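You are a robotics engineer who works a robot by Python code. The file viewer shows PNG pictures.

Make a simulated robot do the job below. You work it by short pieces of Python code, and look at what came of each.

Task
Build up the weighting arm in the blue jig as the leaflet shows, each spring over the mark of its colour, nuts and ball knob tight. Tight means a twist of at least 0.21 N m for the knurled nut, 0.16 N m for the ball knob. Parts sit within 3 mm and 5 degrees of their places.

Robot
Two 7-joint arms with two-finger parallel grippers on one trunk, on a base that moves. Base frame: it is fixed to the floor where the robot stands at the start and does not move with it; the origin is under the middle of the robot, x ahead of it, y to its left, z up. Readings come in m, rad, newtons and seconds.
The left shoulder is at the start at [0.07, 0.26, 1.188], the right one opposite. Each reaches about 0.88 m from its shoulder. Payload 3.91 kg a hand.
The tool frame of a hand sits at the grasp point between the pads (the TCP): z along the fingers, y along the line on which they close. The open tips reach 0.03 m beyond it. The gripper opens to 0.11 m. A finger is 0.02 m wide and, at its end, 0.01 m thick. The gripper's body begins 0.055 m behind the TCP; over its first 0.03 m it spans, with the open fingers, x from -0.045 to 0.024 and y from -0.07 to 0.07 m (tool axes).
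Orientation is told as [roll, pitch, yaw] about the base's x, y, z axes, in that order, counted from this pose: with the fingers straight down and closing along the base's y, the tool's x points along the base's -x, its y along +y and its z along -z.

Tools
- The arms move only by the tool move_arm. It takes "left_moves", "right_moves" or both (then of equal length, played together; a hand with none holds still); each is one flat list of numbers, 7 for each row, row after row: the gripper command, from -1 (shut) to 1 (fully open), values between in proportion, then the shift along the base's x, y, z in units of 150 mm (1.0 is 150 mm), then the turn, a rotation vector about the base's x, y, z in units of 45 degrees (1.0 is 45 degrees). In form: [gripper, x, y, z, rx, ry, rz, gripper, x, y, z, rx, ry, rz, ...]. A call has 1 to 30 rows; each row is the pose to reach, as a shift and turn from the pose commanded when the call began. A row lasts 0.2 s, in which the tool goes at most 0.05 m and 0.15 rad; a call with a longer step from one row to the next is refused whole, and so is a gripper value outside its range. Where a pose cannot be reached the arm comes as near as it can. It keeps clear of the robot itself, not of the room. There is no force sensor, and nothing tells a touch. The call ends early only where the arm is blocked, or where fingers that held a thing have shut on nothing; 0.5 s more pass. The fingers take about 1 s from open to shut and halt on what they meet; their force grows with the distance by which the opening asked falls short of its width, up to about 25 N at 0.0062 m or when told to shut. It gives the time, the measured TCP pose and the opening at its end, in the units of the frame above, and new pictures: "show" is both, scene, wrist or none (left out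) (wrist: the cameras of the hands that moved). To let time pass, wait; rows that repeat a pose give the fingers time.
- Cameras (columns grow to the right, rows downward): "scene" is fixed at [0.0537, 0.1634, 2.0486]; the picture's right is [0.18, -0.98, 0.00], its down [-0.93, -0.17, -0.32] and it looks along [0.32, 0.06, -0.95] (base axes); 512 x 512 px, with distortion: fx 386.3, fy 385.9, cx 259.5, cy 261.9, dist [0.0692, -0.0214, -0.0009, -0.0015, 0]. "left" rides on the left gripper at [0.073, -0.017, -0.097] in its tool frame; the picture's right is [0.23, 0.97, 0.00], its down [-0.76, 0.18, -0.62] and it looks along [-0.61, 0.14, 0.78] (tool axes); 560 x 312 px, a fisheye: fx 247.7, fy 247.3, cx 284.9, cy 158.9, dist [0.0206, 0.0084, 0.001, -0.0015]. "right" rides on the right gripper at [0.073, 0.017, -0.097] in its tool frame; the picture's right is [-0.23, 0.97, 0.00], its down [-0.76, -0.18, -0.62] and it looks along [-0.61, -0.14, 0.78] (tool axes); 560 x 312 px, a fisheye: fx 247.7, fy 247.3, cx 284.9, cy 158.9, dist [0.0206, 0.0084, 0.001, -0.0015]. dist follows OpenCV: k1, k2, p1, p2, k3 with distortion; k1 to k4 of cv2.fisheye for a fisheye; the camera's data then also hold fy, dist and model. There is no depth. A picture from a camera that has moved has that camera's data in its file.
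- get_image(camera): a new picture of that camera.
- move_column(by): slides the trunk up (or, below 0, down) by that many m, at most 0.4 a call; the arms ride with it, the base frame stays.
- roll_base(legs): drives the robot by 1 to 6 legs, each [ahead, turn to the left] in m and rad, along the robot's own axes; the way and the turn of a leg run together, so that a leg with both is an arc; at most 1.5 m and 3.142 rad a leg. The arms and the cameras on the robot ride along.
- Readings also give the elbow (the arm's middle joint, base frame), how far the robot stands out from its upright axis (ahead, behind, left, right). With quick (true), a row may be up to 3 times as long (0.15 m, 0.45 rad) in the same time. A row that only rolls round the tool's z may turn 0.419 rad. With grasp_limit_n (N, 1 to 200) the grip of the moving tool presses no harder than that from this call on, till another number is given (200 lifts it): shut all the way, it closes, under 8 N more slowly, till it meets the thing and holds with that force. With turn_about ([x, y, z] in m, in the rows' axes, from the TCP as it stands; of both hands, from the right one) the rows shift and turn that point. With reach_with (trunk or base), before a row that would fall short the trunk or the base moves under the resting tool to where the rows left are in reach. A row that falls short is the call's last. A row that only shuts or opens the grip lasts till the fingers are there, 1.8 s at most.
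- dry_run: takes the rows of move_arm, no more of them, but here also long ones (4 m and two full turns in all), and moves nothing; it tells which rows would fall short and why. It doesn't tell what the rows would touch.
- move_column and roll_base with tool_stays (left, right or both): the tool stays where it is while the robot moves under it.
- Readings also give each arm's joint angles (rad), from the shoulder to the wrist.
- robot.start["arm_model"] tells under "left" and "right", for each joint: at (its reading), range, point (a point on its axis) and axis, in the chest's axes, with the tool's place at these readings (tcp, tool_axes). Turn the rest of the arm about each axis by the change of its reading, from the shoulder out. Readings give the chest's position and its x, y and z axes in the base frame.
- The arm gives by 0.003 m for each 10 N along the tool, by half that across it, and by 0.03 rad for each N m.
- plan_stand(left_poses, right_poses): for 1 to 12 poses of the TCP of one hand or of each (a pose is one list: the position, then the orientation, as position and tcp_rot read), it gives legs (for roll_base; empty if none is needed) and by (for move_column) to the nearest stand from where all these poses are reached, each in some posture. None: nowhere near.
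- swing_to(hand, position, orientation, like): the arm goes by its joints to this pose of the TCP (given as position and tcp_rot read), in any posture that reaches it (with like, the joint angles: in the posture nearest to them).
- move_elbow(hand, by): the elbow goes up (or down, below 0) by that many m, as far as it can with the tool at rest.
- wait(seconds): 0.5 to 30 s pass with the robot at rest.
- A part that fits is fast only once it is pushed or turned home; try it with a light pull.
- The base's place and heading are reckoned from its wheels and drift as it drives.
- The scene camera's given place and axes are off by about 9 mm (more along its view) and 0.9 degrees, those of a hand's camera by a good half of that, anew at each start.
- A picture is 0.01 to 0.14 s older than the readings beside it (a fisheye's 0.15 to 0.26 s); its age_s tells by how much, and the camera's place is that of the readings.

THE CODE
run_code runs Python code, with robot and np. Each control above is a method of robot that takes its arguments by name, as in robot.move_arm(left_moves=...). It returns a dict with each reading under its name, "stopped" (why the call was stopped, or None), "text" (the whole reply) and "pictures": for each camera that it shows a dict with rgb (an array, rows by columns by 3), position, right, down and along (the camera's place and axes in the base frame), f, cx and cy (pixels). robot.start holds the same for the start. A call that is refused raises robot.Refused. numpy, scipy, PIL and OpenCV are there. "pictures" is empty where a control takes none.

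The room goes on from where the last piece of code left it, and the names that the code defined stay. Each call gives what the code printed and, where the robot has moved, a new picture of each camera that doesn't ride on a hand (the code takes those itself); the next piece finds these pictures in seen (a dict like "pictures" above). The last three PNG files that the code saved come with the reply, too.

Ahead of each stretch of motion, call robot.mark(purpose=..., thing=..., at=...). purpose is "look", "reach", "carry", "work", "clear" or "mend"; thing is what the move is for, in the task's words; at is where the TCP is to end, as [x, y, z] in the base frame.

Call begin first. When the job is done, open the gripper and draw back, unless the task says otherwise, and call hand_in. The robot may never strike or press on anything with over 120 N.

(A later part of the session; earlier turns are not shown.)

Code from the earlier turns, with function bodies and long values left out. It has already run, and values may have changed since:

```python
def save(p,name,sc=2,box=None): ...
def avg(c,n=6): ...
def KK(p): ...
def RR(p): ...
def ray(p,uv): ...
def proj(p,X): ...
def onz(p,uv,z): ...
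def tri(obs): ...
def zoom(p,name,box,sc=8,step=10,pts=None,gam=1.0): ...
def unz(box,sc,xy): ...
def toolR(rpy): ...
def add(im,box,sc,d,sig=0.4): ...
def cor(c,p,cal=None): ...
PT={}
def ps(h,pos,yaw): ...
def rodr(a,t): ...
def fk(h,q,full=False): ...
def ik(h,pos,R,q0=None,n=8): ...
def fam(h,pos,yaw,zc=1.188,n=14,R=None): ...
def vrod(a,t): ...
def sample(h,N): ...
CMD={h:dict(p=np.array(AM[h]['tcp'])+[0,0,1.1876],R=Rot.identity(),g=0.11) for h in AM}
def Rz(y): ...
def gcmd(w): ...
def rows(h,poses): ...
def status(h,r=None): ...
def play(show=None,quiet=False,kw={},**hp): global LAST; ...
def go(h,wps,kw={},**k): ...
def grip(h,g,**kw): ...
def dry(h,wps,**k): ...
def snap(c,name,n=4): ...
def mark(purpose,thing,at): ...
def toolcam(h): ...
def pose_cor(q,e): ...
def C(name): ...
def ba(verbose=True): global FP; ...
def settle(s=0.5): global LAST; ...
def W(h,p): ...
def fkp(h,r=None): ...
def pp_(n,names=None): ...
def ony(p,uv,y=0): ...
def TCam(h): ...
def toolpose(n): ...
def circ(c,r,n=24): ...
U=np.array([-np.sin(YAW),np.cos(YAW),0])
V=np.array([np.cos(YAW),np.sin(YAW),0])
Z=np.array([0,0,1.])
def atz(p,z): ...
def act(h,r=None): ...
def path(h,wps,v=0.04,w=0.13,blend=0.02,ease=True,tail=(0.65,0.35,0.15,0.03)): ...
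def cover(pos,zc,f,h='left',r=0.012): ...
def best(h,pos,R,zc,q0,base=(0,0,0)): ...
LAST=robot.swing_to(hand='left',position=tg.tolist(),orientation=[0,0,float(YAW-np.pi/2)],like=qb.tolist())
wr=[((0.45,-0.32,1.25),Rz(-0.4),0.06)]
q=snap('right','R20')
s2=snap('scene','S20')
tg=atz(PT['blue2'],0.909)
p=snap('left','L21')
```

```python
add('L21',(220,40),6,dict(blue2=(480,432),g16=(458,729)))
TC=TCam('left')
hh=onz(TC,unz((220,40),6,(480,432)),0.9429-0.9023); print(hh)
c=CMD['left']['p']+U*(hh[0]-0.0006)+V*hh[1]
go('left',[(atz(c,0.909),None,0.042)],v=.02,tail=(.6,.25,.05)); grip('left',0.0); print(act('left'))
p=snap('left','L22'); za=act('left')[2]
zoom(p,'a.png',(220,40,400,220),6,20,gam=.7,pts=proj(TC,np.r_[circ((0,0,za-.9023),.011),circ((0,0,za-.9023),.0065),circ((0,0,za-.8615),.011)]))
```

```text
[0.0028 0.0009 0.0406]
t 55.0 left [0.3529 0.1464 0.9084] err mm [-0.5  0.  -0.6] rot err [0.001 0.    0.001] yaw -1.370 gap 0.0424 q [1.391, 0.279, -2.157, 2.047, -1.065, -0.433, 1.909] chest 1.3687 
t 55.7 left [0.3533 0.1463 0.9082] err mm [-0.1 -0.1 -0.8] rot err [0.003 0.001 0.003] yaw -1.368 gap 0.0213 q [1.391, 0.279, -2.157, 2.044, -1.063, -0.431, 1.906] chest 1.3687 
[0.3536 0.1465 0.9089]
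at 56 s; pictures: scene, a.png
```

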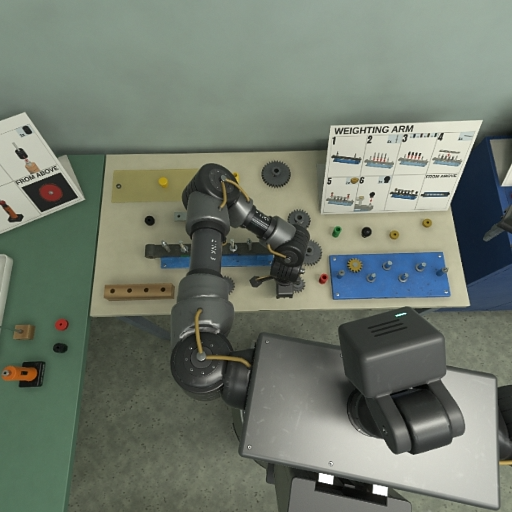

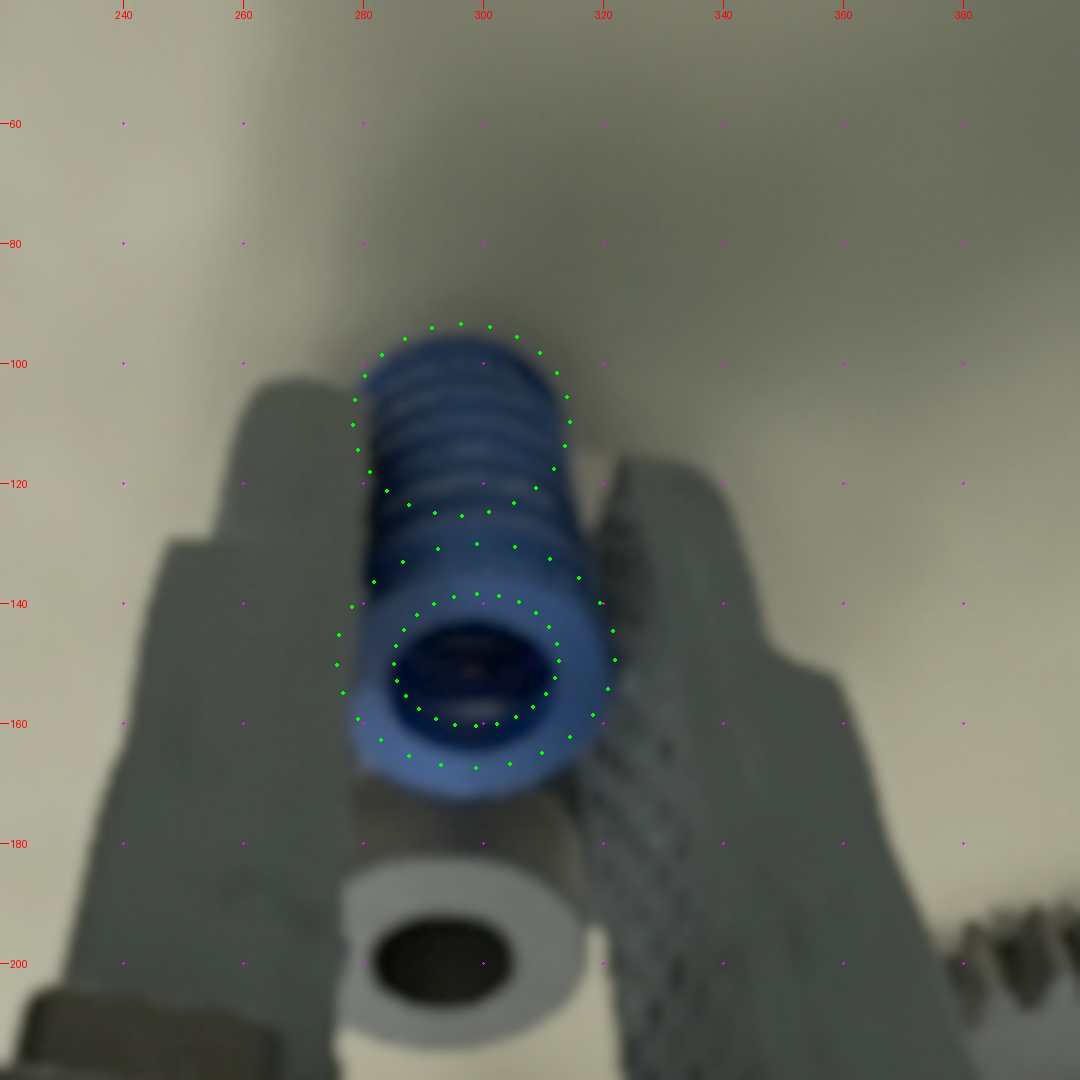

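```python
add('L22',(220,40),6,dict(g16=(443,963)))
print(onz(TC,unz((220,40),6,(472,687)),za-.9023))
ih=np.array([-0.0016,0,0])
tg=atz(PT['hB']-U*ih[0],1.068); c=CMD['left']['p']
mark('carry','blue spring',atz(tg,0.978))
wp=[(atz(c,0.97),None,None),(atz(tg,1.078)-V*0.055-U*0.05,None,None),(atz(tg,1.078),None,None),(tg,None,None)]
dry('left',wp)
go('left',wp,v=.042,blend=.018); print(act('left'))
p=snap('left','L23'); zoom(p,'a.png',(230,0,380,180),7,20,gam=.6,pts=proj(C('L23'),np.r_[circ(atz(PT['hB'],.993),.004),circ(atz(PT['hB'],.93),.012),circ(atz(PT['hR'],.993),.004),circ(atz(PT['hR'],.93),.012)]))
```

```text
[-0.0025  0.0003  0.0066]
every row is in reach
t 58.3 left [0.4353 0.3163 1.0672] err mm [-1.6  0.8 -0.8] rot err [0.001 0.    0.001] yaw -1.370 gap 0.0213 q [1.841, 0.794, -2.124, 2.126, -1.171, -0.021, 1.475] chest 1.3672 
[0.4353 0.3161 1.0678]
at 58 s; pictures: scene, a.png
```

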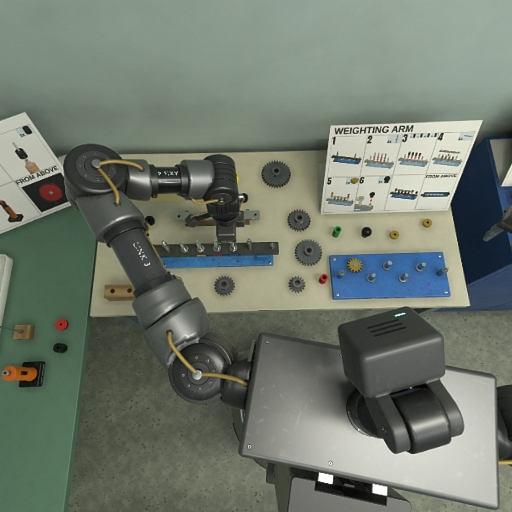

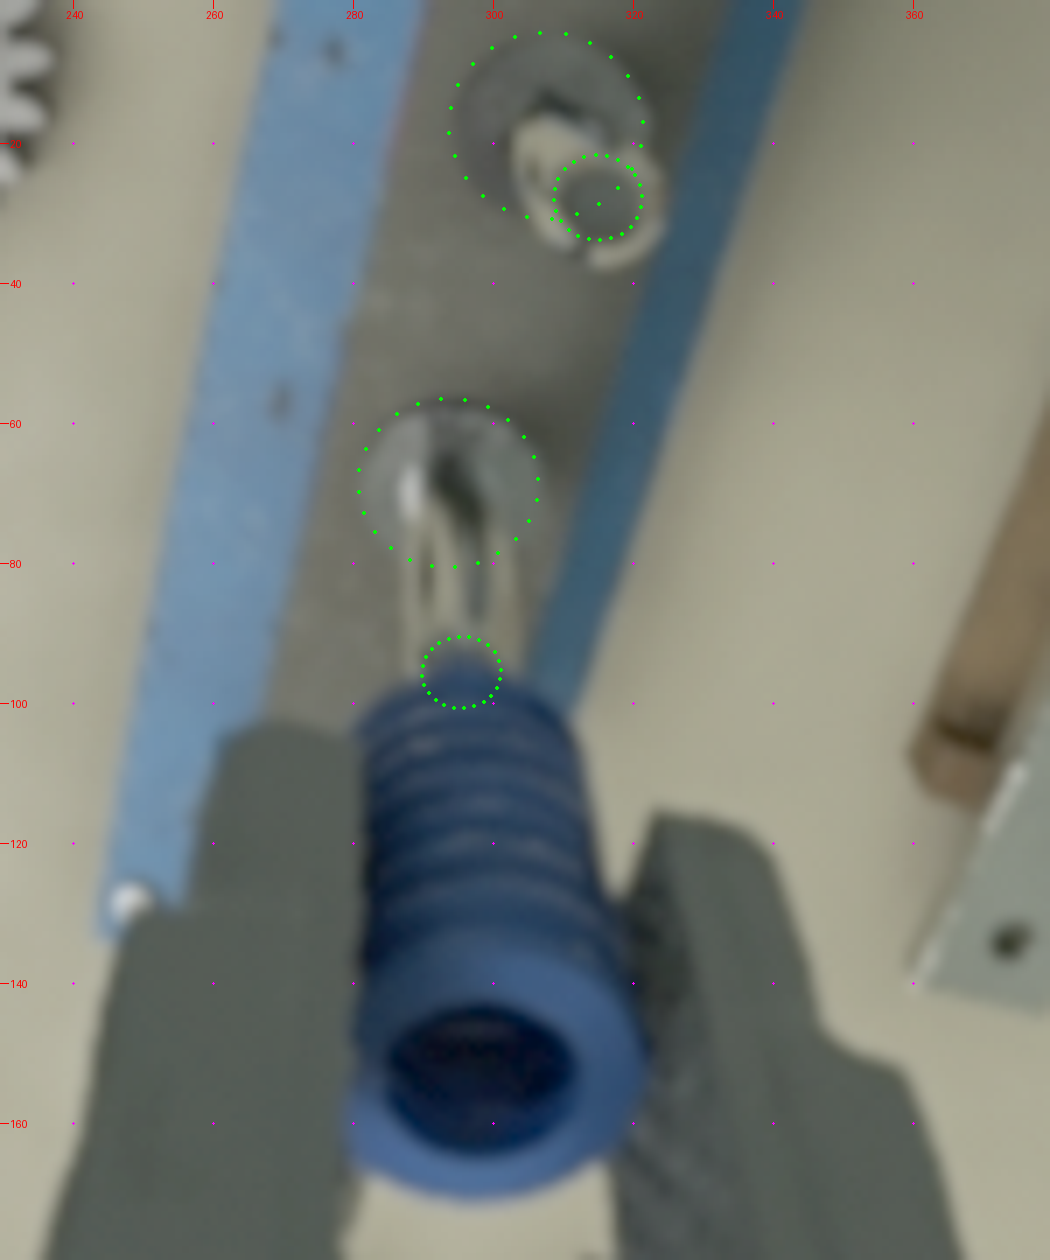

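```python
hh=onz(TC,unz((230,0),7,(462,674)),1.0678-.993); print(hh, onz(TC,unz((230,0),7,(449,487)),1.0678-.93))
c=CMD['left']['p']+(U*(hh[0]-ih[0])+V*(hh[1]-.0002))*0.6
go('left',[(c-Z*0.012,None,None),(atz(c,1.022),None,None)],v=0.014,blend=0.003,tail=(.6,.25)); print(act('left'))
p=snap('left','L24'); zoom(p,'a.png',(230,0,380,180),5,20,gam=.6)
```

```text
[-0.0026  0.0009  0.0748] [-0.0029  0.001   0.1378]
t 59.6 left [0.4365 0.3146 1.0211] err mm [-0.9 -0.4 -0.9] rot err [0.001 0.    0.003] yaw -1.368 gap 0.0213 q [1.724, 0.775, -2.138, 2.059, -1.115, -0.11, 1.429] chest 1.3672 
[0.4368 0.3147 1.0217]
at 60 s; pictures: scene, a.png
```

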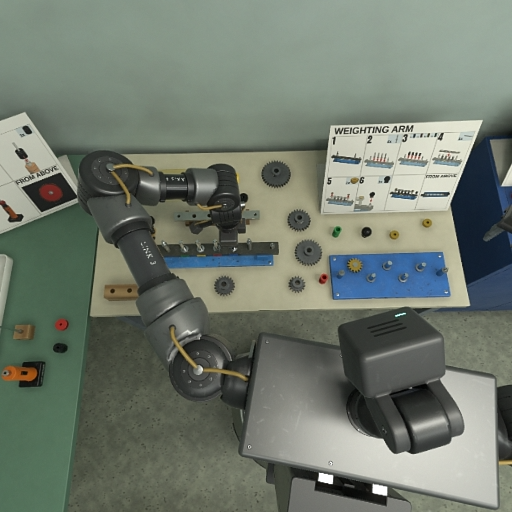

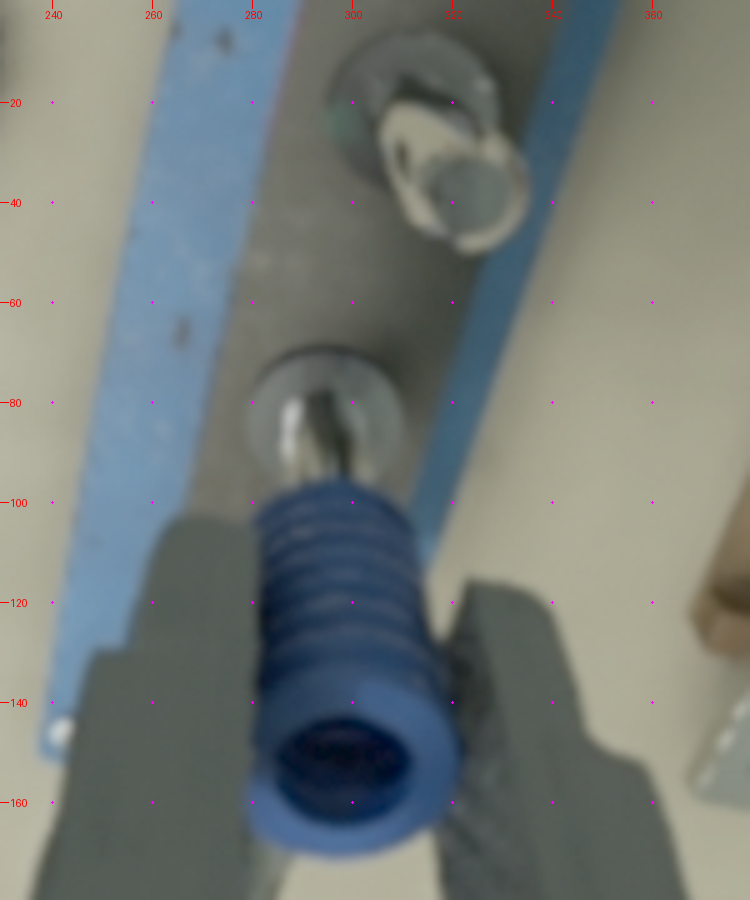

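```python
print('gear plate post',tri([(C('S20'),unz((215,150),7,(890,856))),(C('R0'),unz((180,40),7,(707,515)))]))
c=CMD['left']['p'].copy()
go('left',[(atz(c,0.976),None,None)],v=0.022,tail=(.6,.25)); print(act('left'))
mark('clear','blue spring',atz(c,1.05)); grip('left',0.046)
p=snap('left','L25'); zoom(p,'a.png',(230,0,380,220),5,20,gam=.6)
tg=atz(PT['red'],0.909)
mark('reach','red spring',tg)
wp=[(atz(c,1.058),None,None),(atz(c,1.058)-U*0.07-V*0.03,None,None),(atz(tg,0.985),None,None),(atz(tg,0.945),None,None)]
r=dry('left',wp,v=.048)
if r['every row is in reach']:
    go('left',wp,v=.048,blend=.018); print(act('left'))
    p=snap('left','L26'); zoom(p,'b.png',(200,0,420,220),6,20,gam=.7,pts=pp_('L26'))
```

```text
gear plate post (array([ 0.4085, -0.0219,  0.9541]), [array([ 0.5, -0. ]), array([ 1. , -0.4])])
t 60.8 left [0.4386 0.3135 0.9806] err mm [ 1.2 -1.5  4.6] rot err [ 0.005 -0.002  0.002] yaw -1.369 gap 0.0213 q [1.632, 0.749, -2.175, 1.984, -1.035, -0.178, 1.374] chest 1.3689 
[0.4379 0.3142 0.9809]
t 61.8 left [0.4386 0.3139 0.9763] err mm [ 1.2 -1.1  0.3] rot err [ 0.008 -0.004  0.002] yaw -1.369 gap 0.0464 q [1.623, 0.747, -2.176, 1.983, -1.03, -0.187, 1.374] chest 1.3679 
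every row is in reach
at 62 s; pictures: scene, a.png
```

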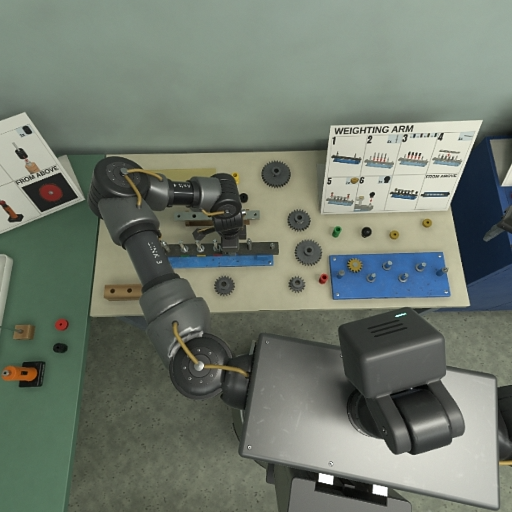

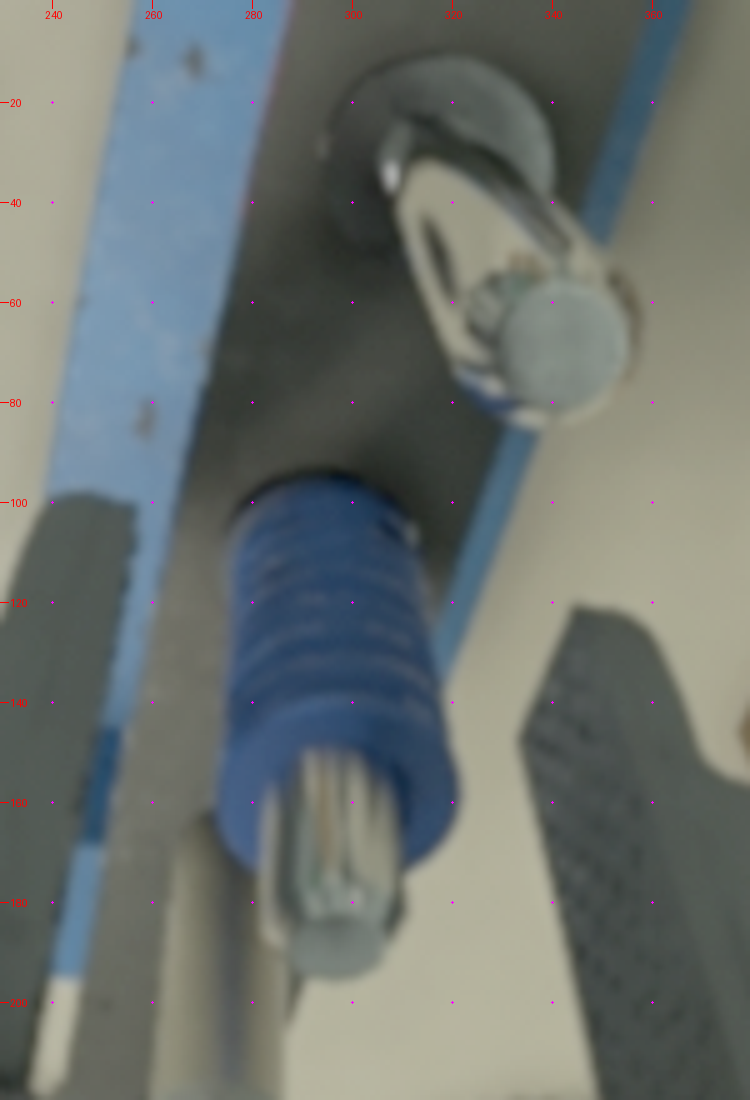

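```python
def ok(r): return r['text'].startswith('every row is in reach')
wp[-2]=(atz(tg,1.005),None,None); wp[-1]=(atz(tg,0.975),None,None)
go('left',wp,v=.048,blend=.018); print(act('left'))
p=snap('left','L26'); zoom(p,'b.png',(200,0,420,240),6,20,gam=.7,pts=np.r_[pp_('L26'),proj(C('L26'),[[0.4085,-0.0219,z] for z in (.87,.92,.954)])])
```

```text
t 64.4 left [0.4008 0.0244 0.9747] err mm [ 0.4  1.5 -0.3] rot err [0.002 0.001 0.   ] yaw -1.371 gap 0.0464 q [1.545, -0.007, -2.026, 1.841, -1.138, -0.14, 2.026] chest 1.3675 
[0.4011 0.0244 0.9756]
at 64 s; pictures: scene, b.png
```

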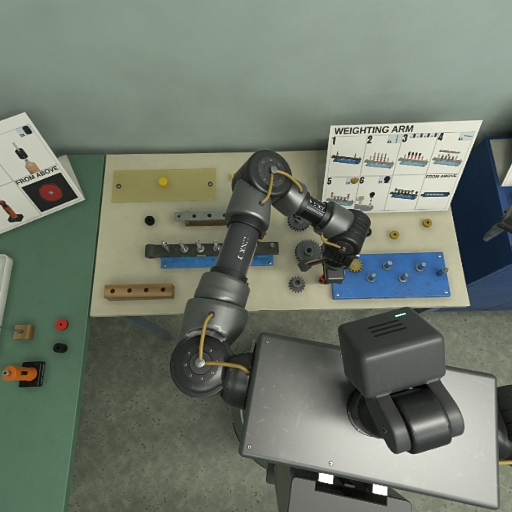

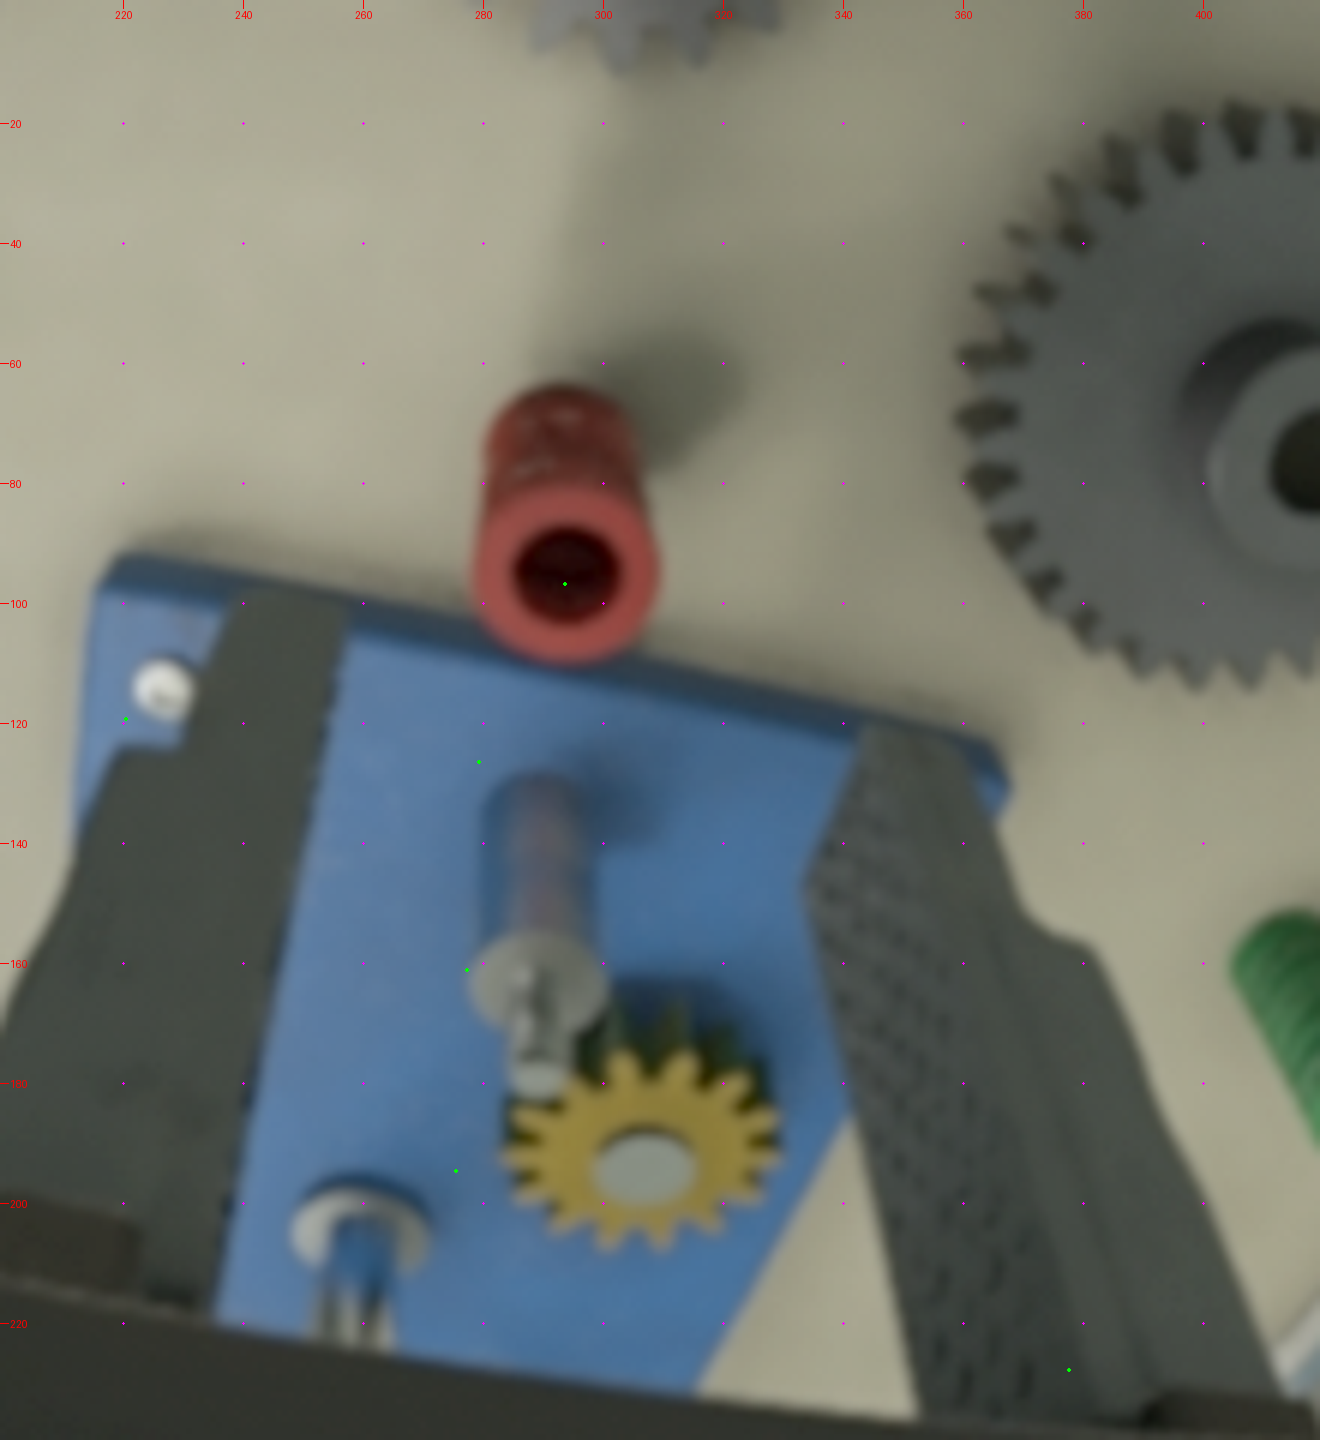

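```python
X_,e=tri([(C('S20'),unz((215,150),7,(890,856))),(C('R0'),unz((180,40),7,(707,515))),(C('L26'),unz((200,0),6,(538,1080)))]); print(X_,e)
add('L26',(200,0),6,dict(red=(567,575),ps=(163,690)))
hh=onz(TC,unz((200,0),6,(567,575)),0.9756-0.9023); print(hh)
if X_[2]<0.95:
    c=CMD['left']['p']+U*(hh[0]+0.0007)+V*hh[1]*.6
    go('left',[(atz(c,0.909),None,0.042)],v=.03,tail=(.6,.25,.05)); grip('left',0.0); print(act('left'))
    p=snap('left','L27'); za=act('left')[2]
    zoom(p,'a.png',(220,40,400,220),6,20,gam=.7,pts=proj(TC,np.r_[circ((0,0,za-.9023),.011),circ((0,0,za-.9023),.0065),circ((0,0,za-.8605),.011)]))
```

```text
[ 0.4184 -0.0252  0.932 ] [array([ 0.5, -0.9]), array([ 0.7, -1.3]), array([-1.8, -0.2])]
[-0.0019 -0.0005  0.0733]
t 65.9 left [0.4017 0.022  0.9094] err mm [1.3 0.3 0.4] rot err [0.002 0.004 0.   ] yaw -1.371 gap 0.0425 q [1.419, -0.038, -2.114, 1.691, -1.056, -0.209, 1.918] chest 1.3678 
t 66.6 left [0.4004 0.0225 0.9102] err mm [0.  0.8 1.2] rot err [0.004 0.005 0.001] yaw -1.370 gap 0.0217 q [1.419, -0.038, -2.112, 1.693, -1.058, -0.208, 1.918] chest 1.3679 
[0.4007 0.0221 0.9106]
at 67 s; pictures: scene, a.png
```

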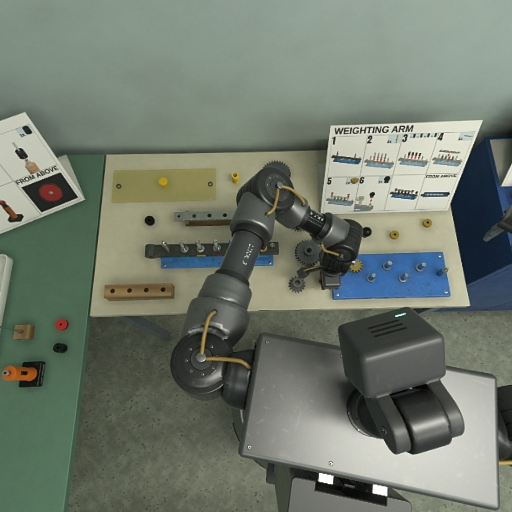

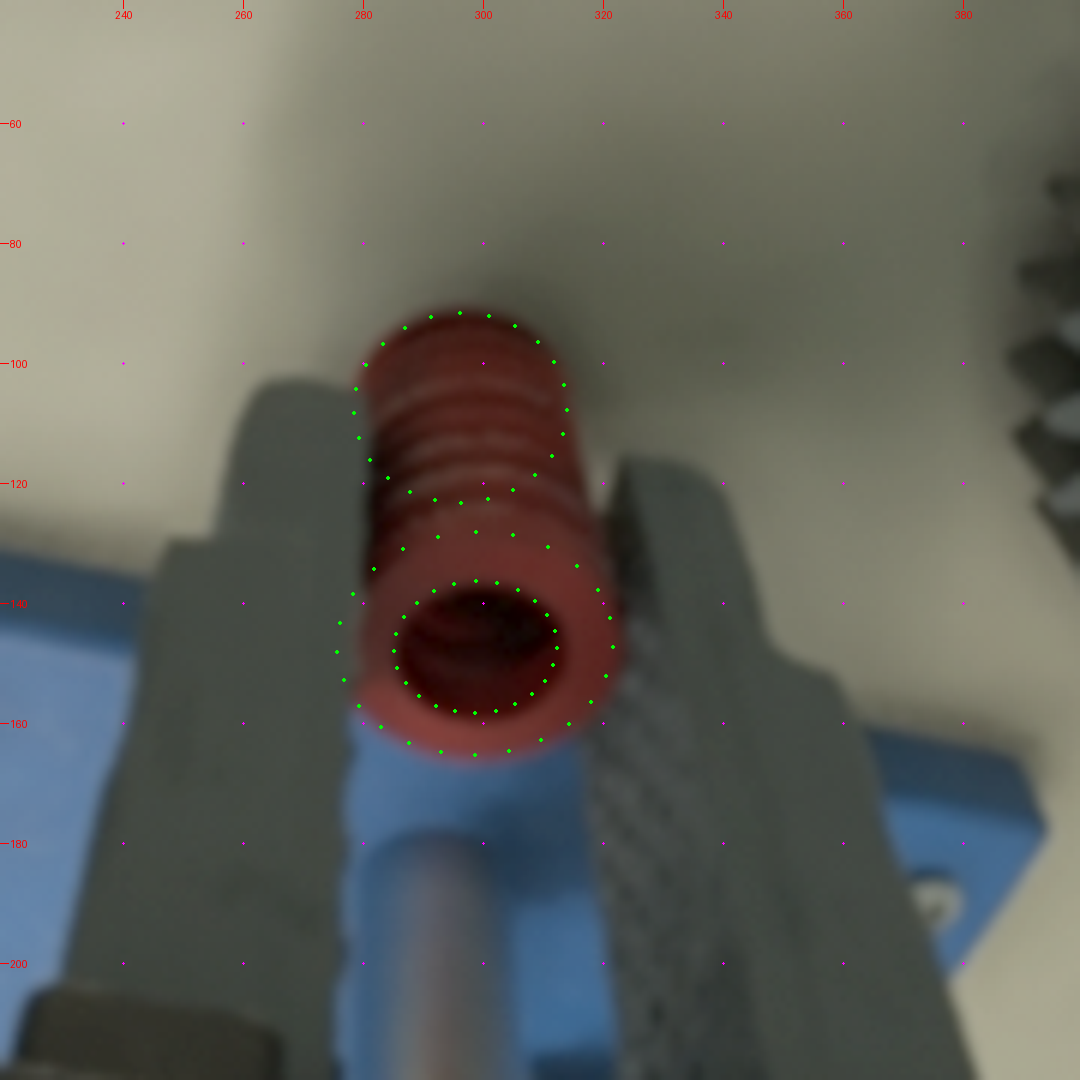

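```python
def ovl(n,holes):
    return proj(C(n),np.concatenate([np.r_[circ(atz(PT[k],.993),.004),circ(atz(PT[k],.931),.012)] for k in holes]))
ih=np.array([-0.0002,0.0003,0])
tg=atz(PT['hR']-U*ih[0]-V*ih[1],1.068); c=CMD['left']['p']
mark('carry','red spring',atz(tg,0.981))
wp=[(atz(c,0.985),None,None),(atz(tg,1.08)-V*0.05-U*0.12,None,None),(atz(tg,1.08),None,None),(tg,None,None)]
if ok(dry('left',wp)):
    go('left',wp,v=.046,blend=.018); print(act('left'))
    p=snap('left','L28'); zoom(p,'a.png',(230,0,380,180),7,20,gam=.6,pts=ovl('L28',['hR','hY']))
```

```text
every row is in reach
t 69.7 left [0.429  0.3642 1.0672] err mm [ 2.   1.5 -0.8] rot err [0.001 0.003 0.003] yaw -1.368 gap 0.0217 q [1.854, 0.927, -2.14, 2.115, -1.196, -0.026, 1.335] chest 1.3691 
[0.4281 0.3637 1.0679]
at 70 s; pictures: scene, a.png
```

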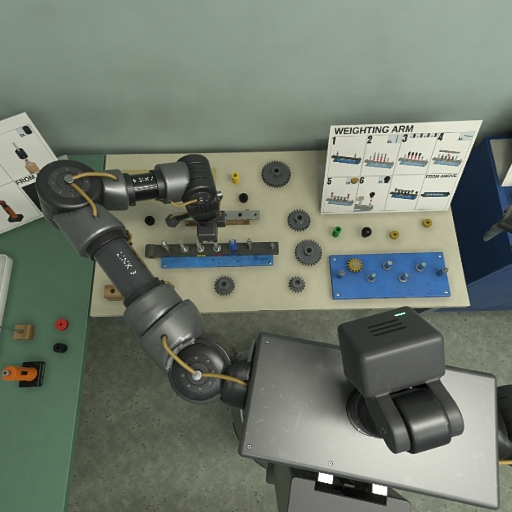

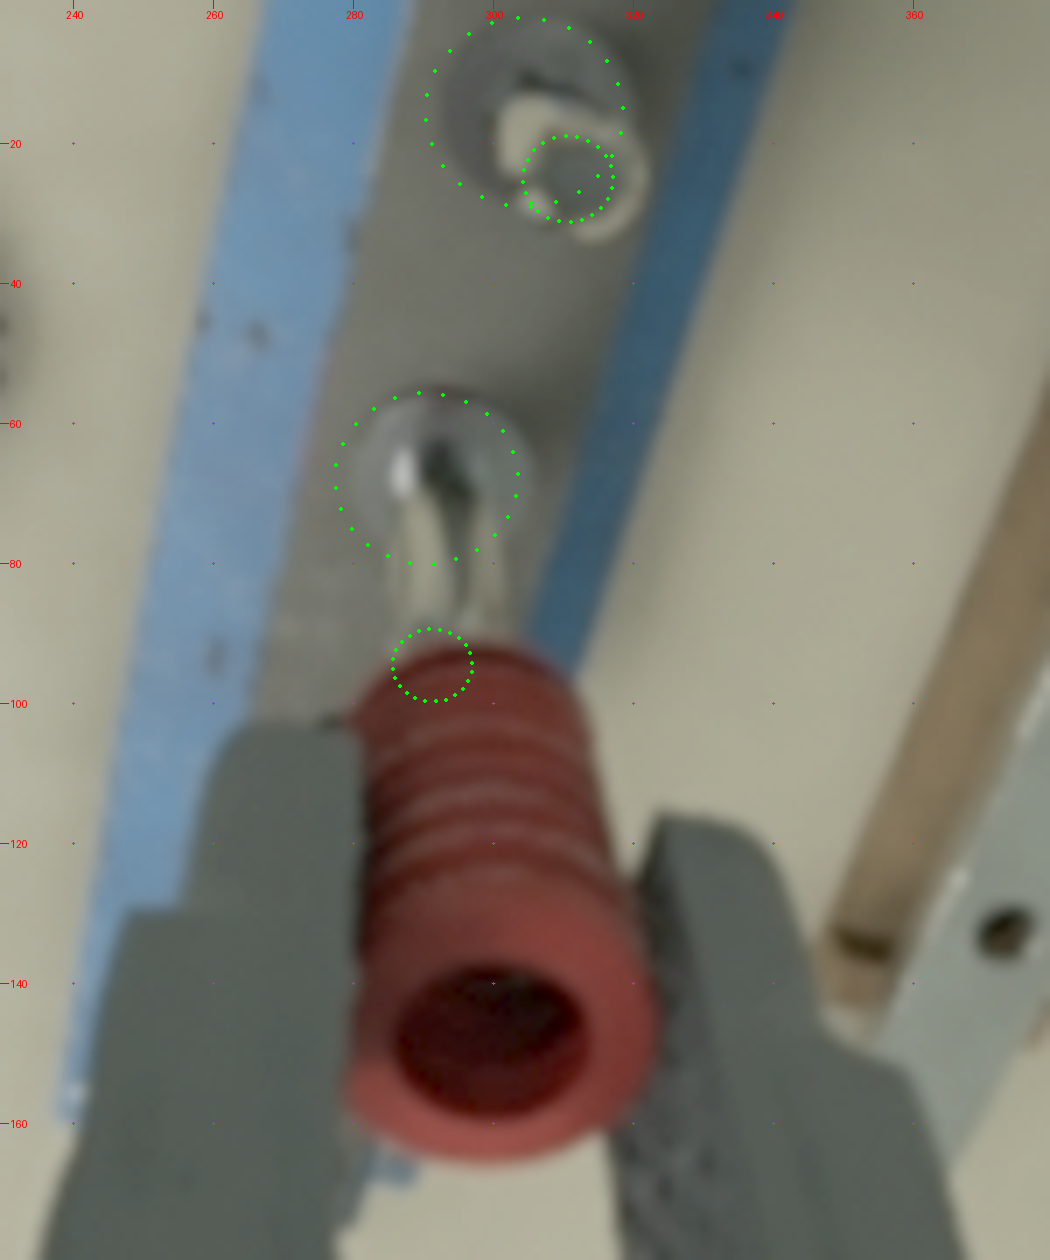

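```python
hh=onz(TC,unz((230,0),7,(449,665)),1.0679-.993); print(hh, onz(TC,unz((230,0),7,(442,479)),1.0679-.931))
c=CMD['left']['p']+(U*(hh[0]-ih[0])+V*(hh[1]-ih[1]))*0.55
go('left',[(c-Z*0.012,None,None),(atz(c,0.9815),None,None)],v=0.016,blend=0.003,tail=(.6,.25)); print(act('left'))
p=snap('left','L29'); zoom(p,'a.png',(230,0,380,220),5,20,gam=.6)
```

```text
[-0.002  -0.0007  0.0749] [-0.0018 -0.0003  0.1369]
t 71.8 left [0.4272 0.3617 0.9814] err mm [ 0.5  0.  -0.1] rot err [0.002 0.001 0.001] yaw -1.370 gap 0.0217 q [1.613, 0.897, -2.129, 1.995, -1.077, -0.183, 1.246] chest 1.3672 
[0.4263 0.3617 0.9815]
at 72 s; pictures: scene, a.png
```

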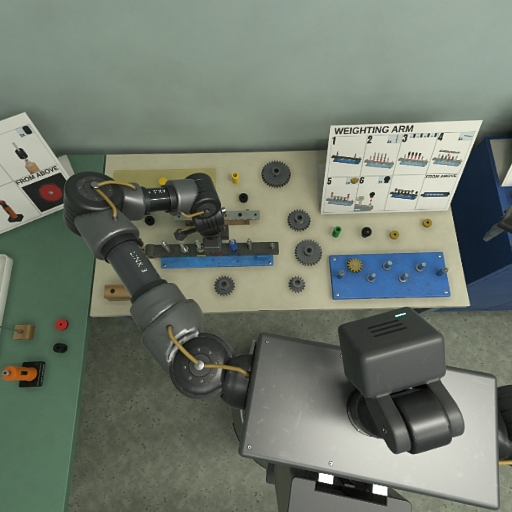

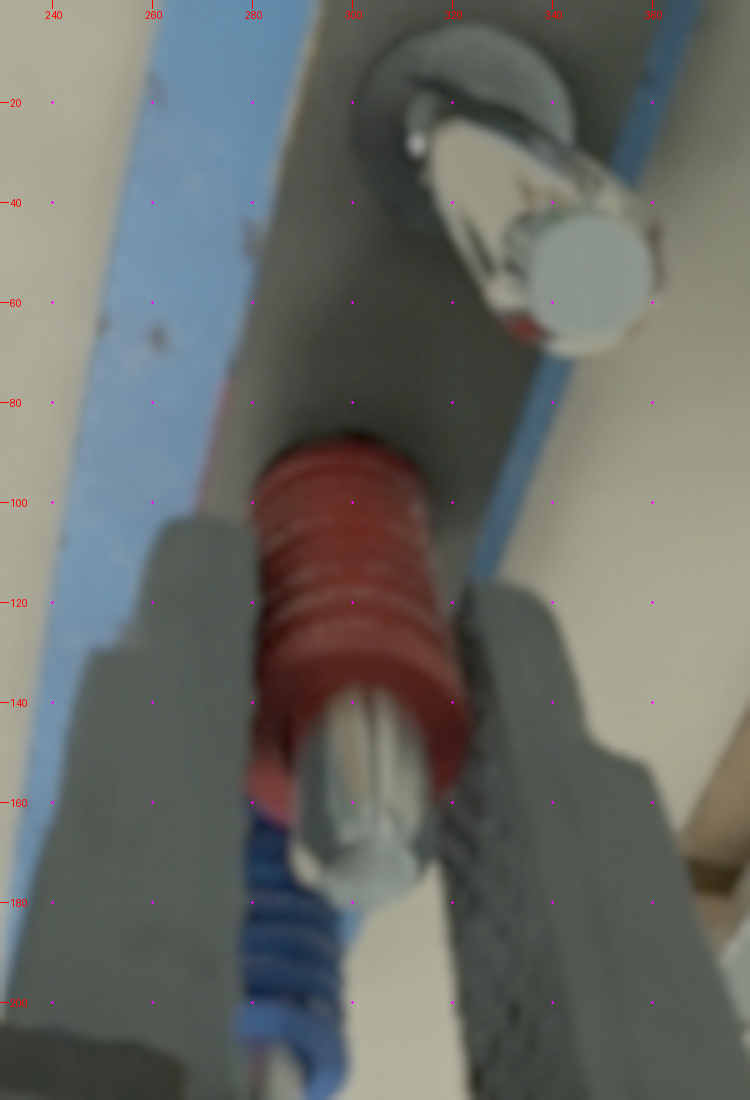

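```python
c=CMD['left']['p'].copy()
mark('clear','red spring',atz(c,1.05)); grip('left',0.046)
tg=atz(PT['green'],0.909)
mark('reach','green spring',tg)
wp=[(atz(c,1.058),None,None),(atz(c,1.058)-U*0.11+V*0.025,None,None),(atz(tg,0.99),None,None),(atz(tg,0.95),None,None)]
if ok(dry('left',wp+[(tg,None,None)],v=.048)):
    go('left',wp,v=.048,blend=.018); print(act('left'))
    p=snap('left','L30'); zoom(p,'b.png',(200,0,420,240),6,20,gam=.7,pts=pp_('L30'))
```

```text
t 72.3 left [0.4274 0.3618 0.9812] err mm [ 0.7  0.1 -0.3] rot err [0.002 0.001 0.001] yaw -1.370 gap 0.0457 q [1.613, 0.897, -2.129, 1.995, -1.077, -0.183, 1.246] chest 1.3671 
every row is in reach
t 75.6 left [ 0.5651 -0.0014  0.9498] err mm [-0.2 -0.7 -0.2] rot err [0.002 0.001 0.001] yaw -1.370 gap 0.0457 q [1.459, -0.161, -2.059, 0.977, -1.115, 0.161, 1.405] chest 1.3668 
[ 0.5662 -0.0004  0.9493]
at 76 s; pictures: scene, b.png
```

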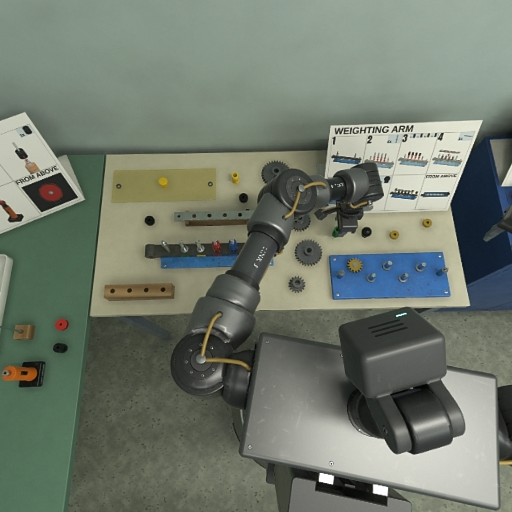

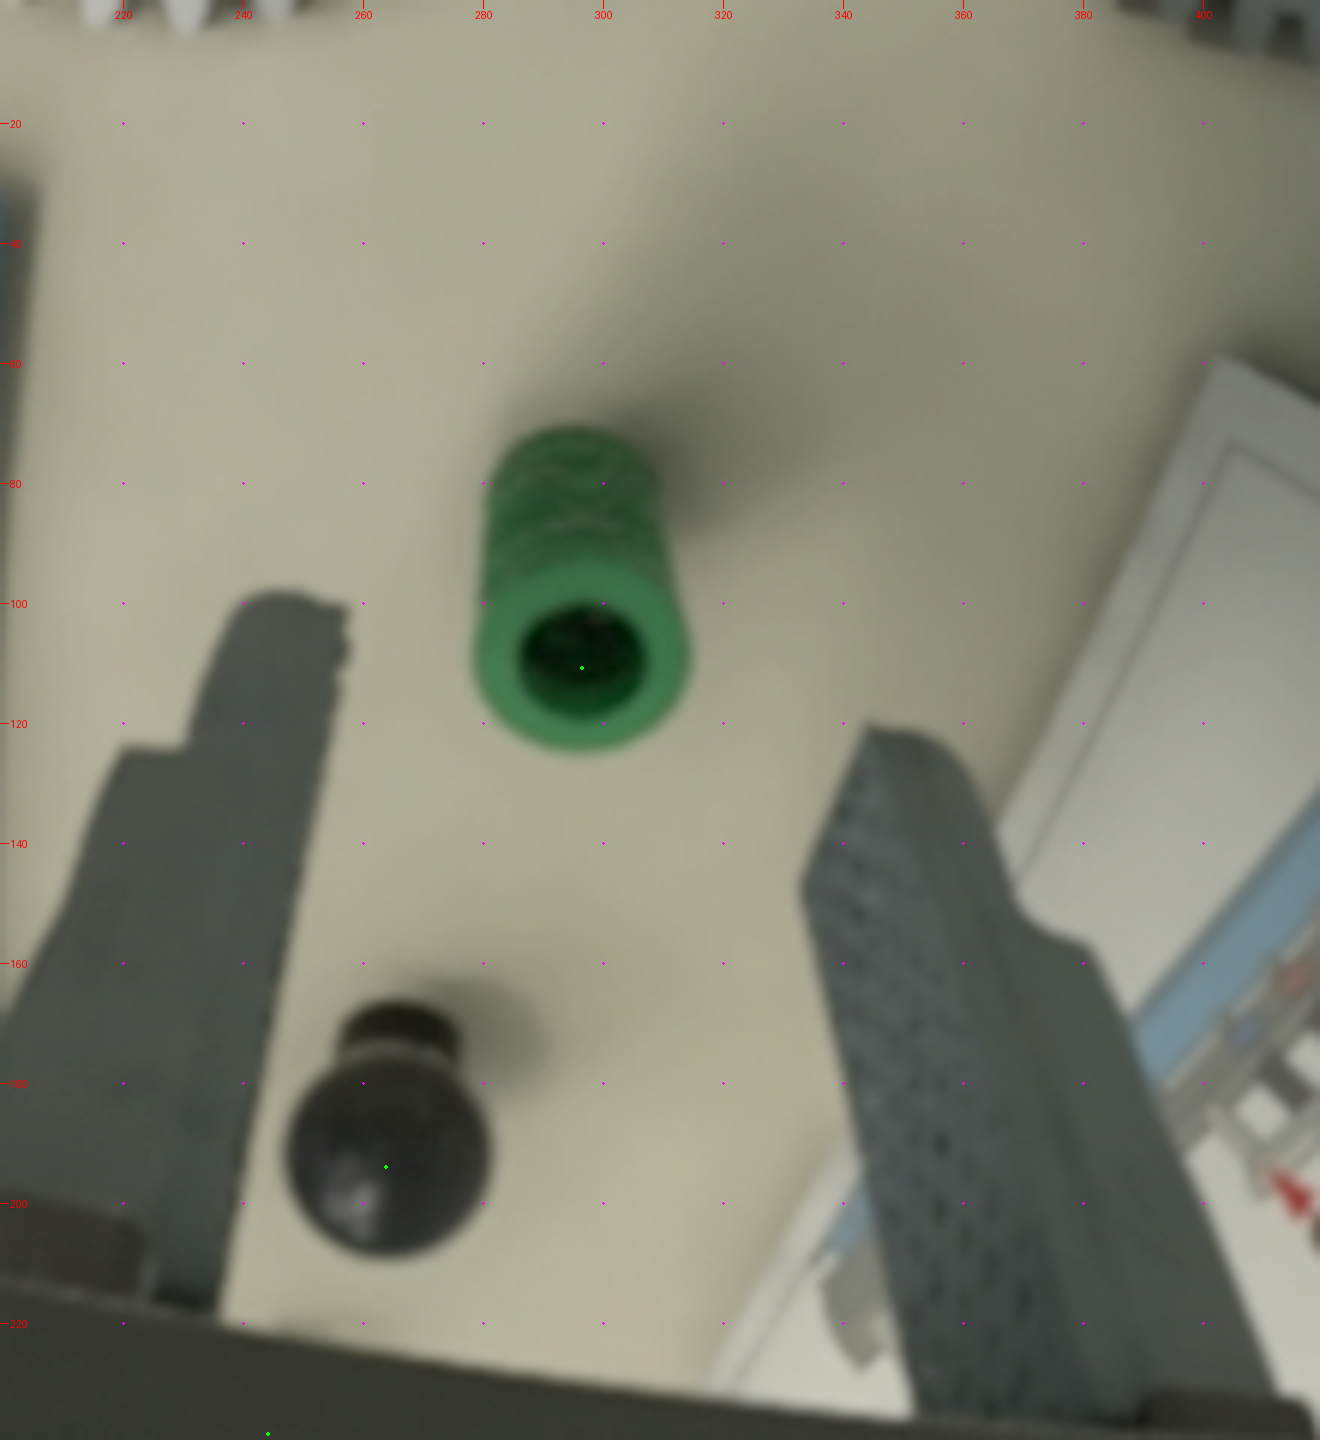

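```python
add('L30',(200,0),6,dict(green=(582,660),ball=(388,1157)))
hh=onz(TC,unz((200,0),6,(582,660)),0.9495-0.9023); print(hh)
c=CMD['left']['p']+U*hh[0]+V*hh[1]*.6
go('left',[(atz(c,0.909),None,0.042)],v=.025,tail=(.6,.25,.05)); grip('left',0.0); print(act('left'))
p=snap('left','L31'); za=act('left')[2]
zoom(p,'a.png',(220,40,400,220),6,20,gam=.7,pts=proj(TC,np.r_[circ((0,0,za-.9023),.011),circ((0,0,za-.9023),.0065),circ((0,0,za-.8605),.011)]))
```

```text
[ 0.0005 -0.0001  0.0472]
t 77.0 left [0.5664 0.0001 0.9079] err mm [ 1.2  0.4 -1.1] rot err [0.001 0.003 0.001] yaw -1.370 gap 0.0429 q [1.374, -0.201, -2.108, 0.848, -1.066, 0.168, 1.346] chest 1.3668 
t 78.0 left [ 0.5655 -0.0016  0.9081] err mm [ 0.3 -1.3 -0.9] rot err [0.001 0.003 0.001] yaw -1.370 gap 0.0216 q [1.375, -0.202, -2.108, 0.845, -1.068, 0.169, 1.344] chest 1.3668 
[ 0.5667 -0.0002  0.9082]
at 78 s; pictures: scene, a.png
```

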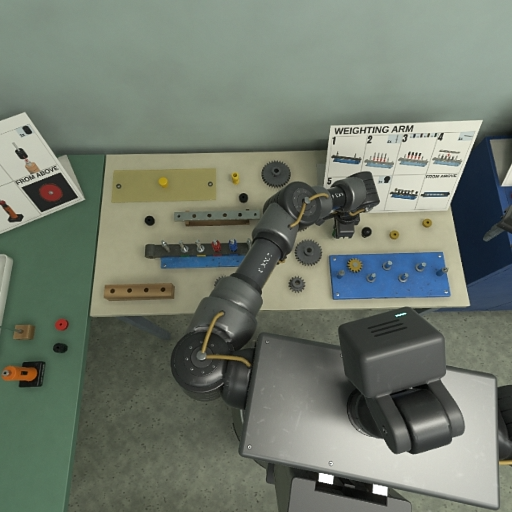

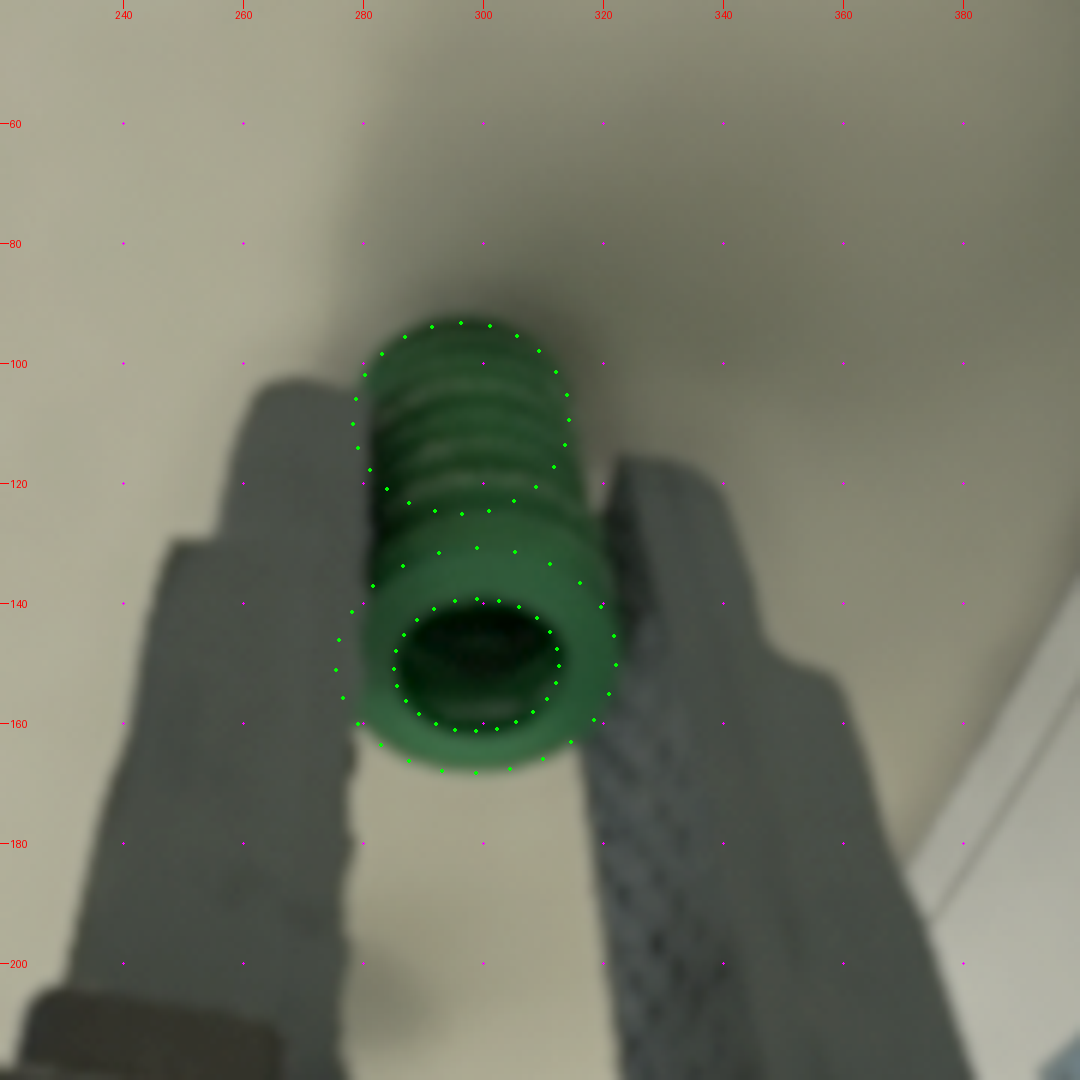

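```python
ih=np.array([0.0001,0.0003,0])
tg=atz(PT['hG']-U*ih[0]-V*ih[1],1.068); c=CMD['left']['p']
mark('carry','green spring',atz(tg,0.979))
wp=[(atz(c,0.98),None,None),(atz(tg,1.08)+V*0.035-U*0.27,None,None),(atz(tg,1.08),None,None),(tg,None,None)]
if ok(dry('left',wp)):
    go('left',wp,v=.048,blend=.018); print(act('left'))
    p=snap('left','L32'); zoom(p,'a.png',(230,0,380,180),7,20,gam=.6,pts=np.r_[ovl('L32',['hG']),pp_('L32')])
```

```text
every row is in reach
t 81.7 left [0.4049 0.4599 1.0669] err mm [-2.  -0.5 -1.1] rot err [0.001 0.003 0.001] yaw -1.370 gap 0.0216 q [1.857, 1.197, -2.093, 2.039, -1.3, -0.021, 1.014] chest 1.3666 
[0.4045 0.4605 1.067 ]
at 82 s; pictures: scene, a.png
```

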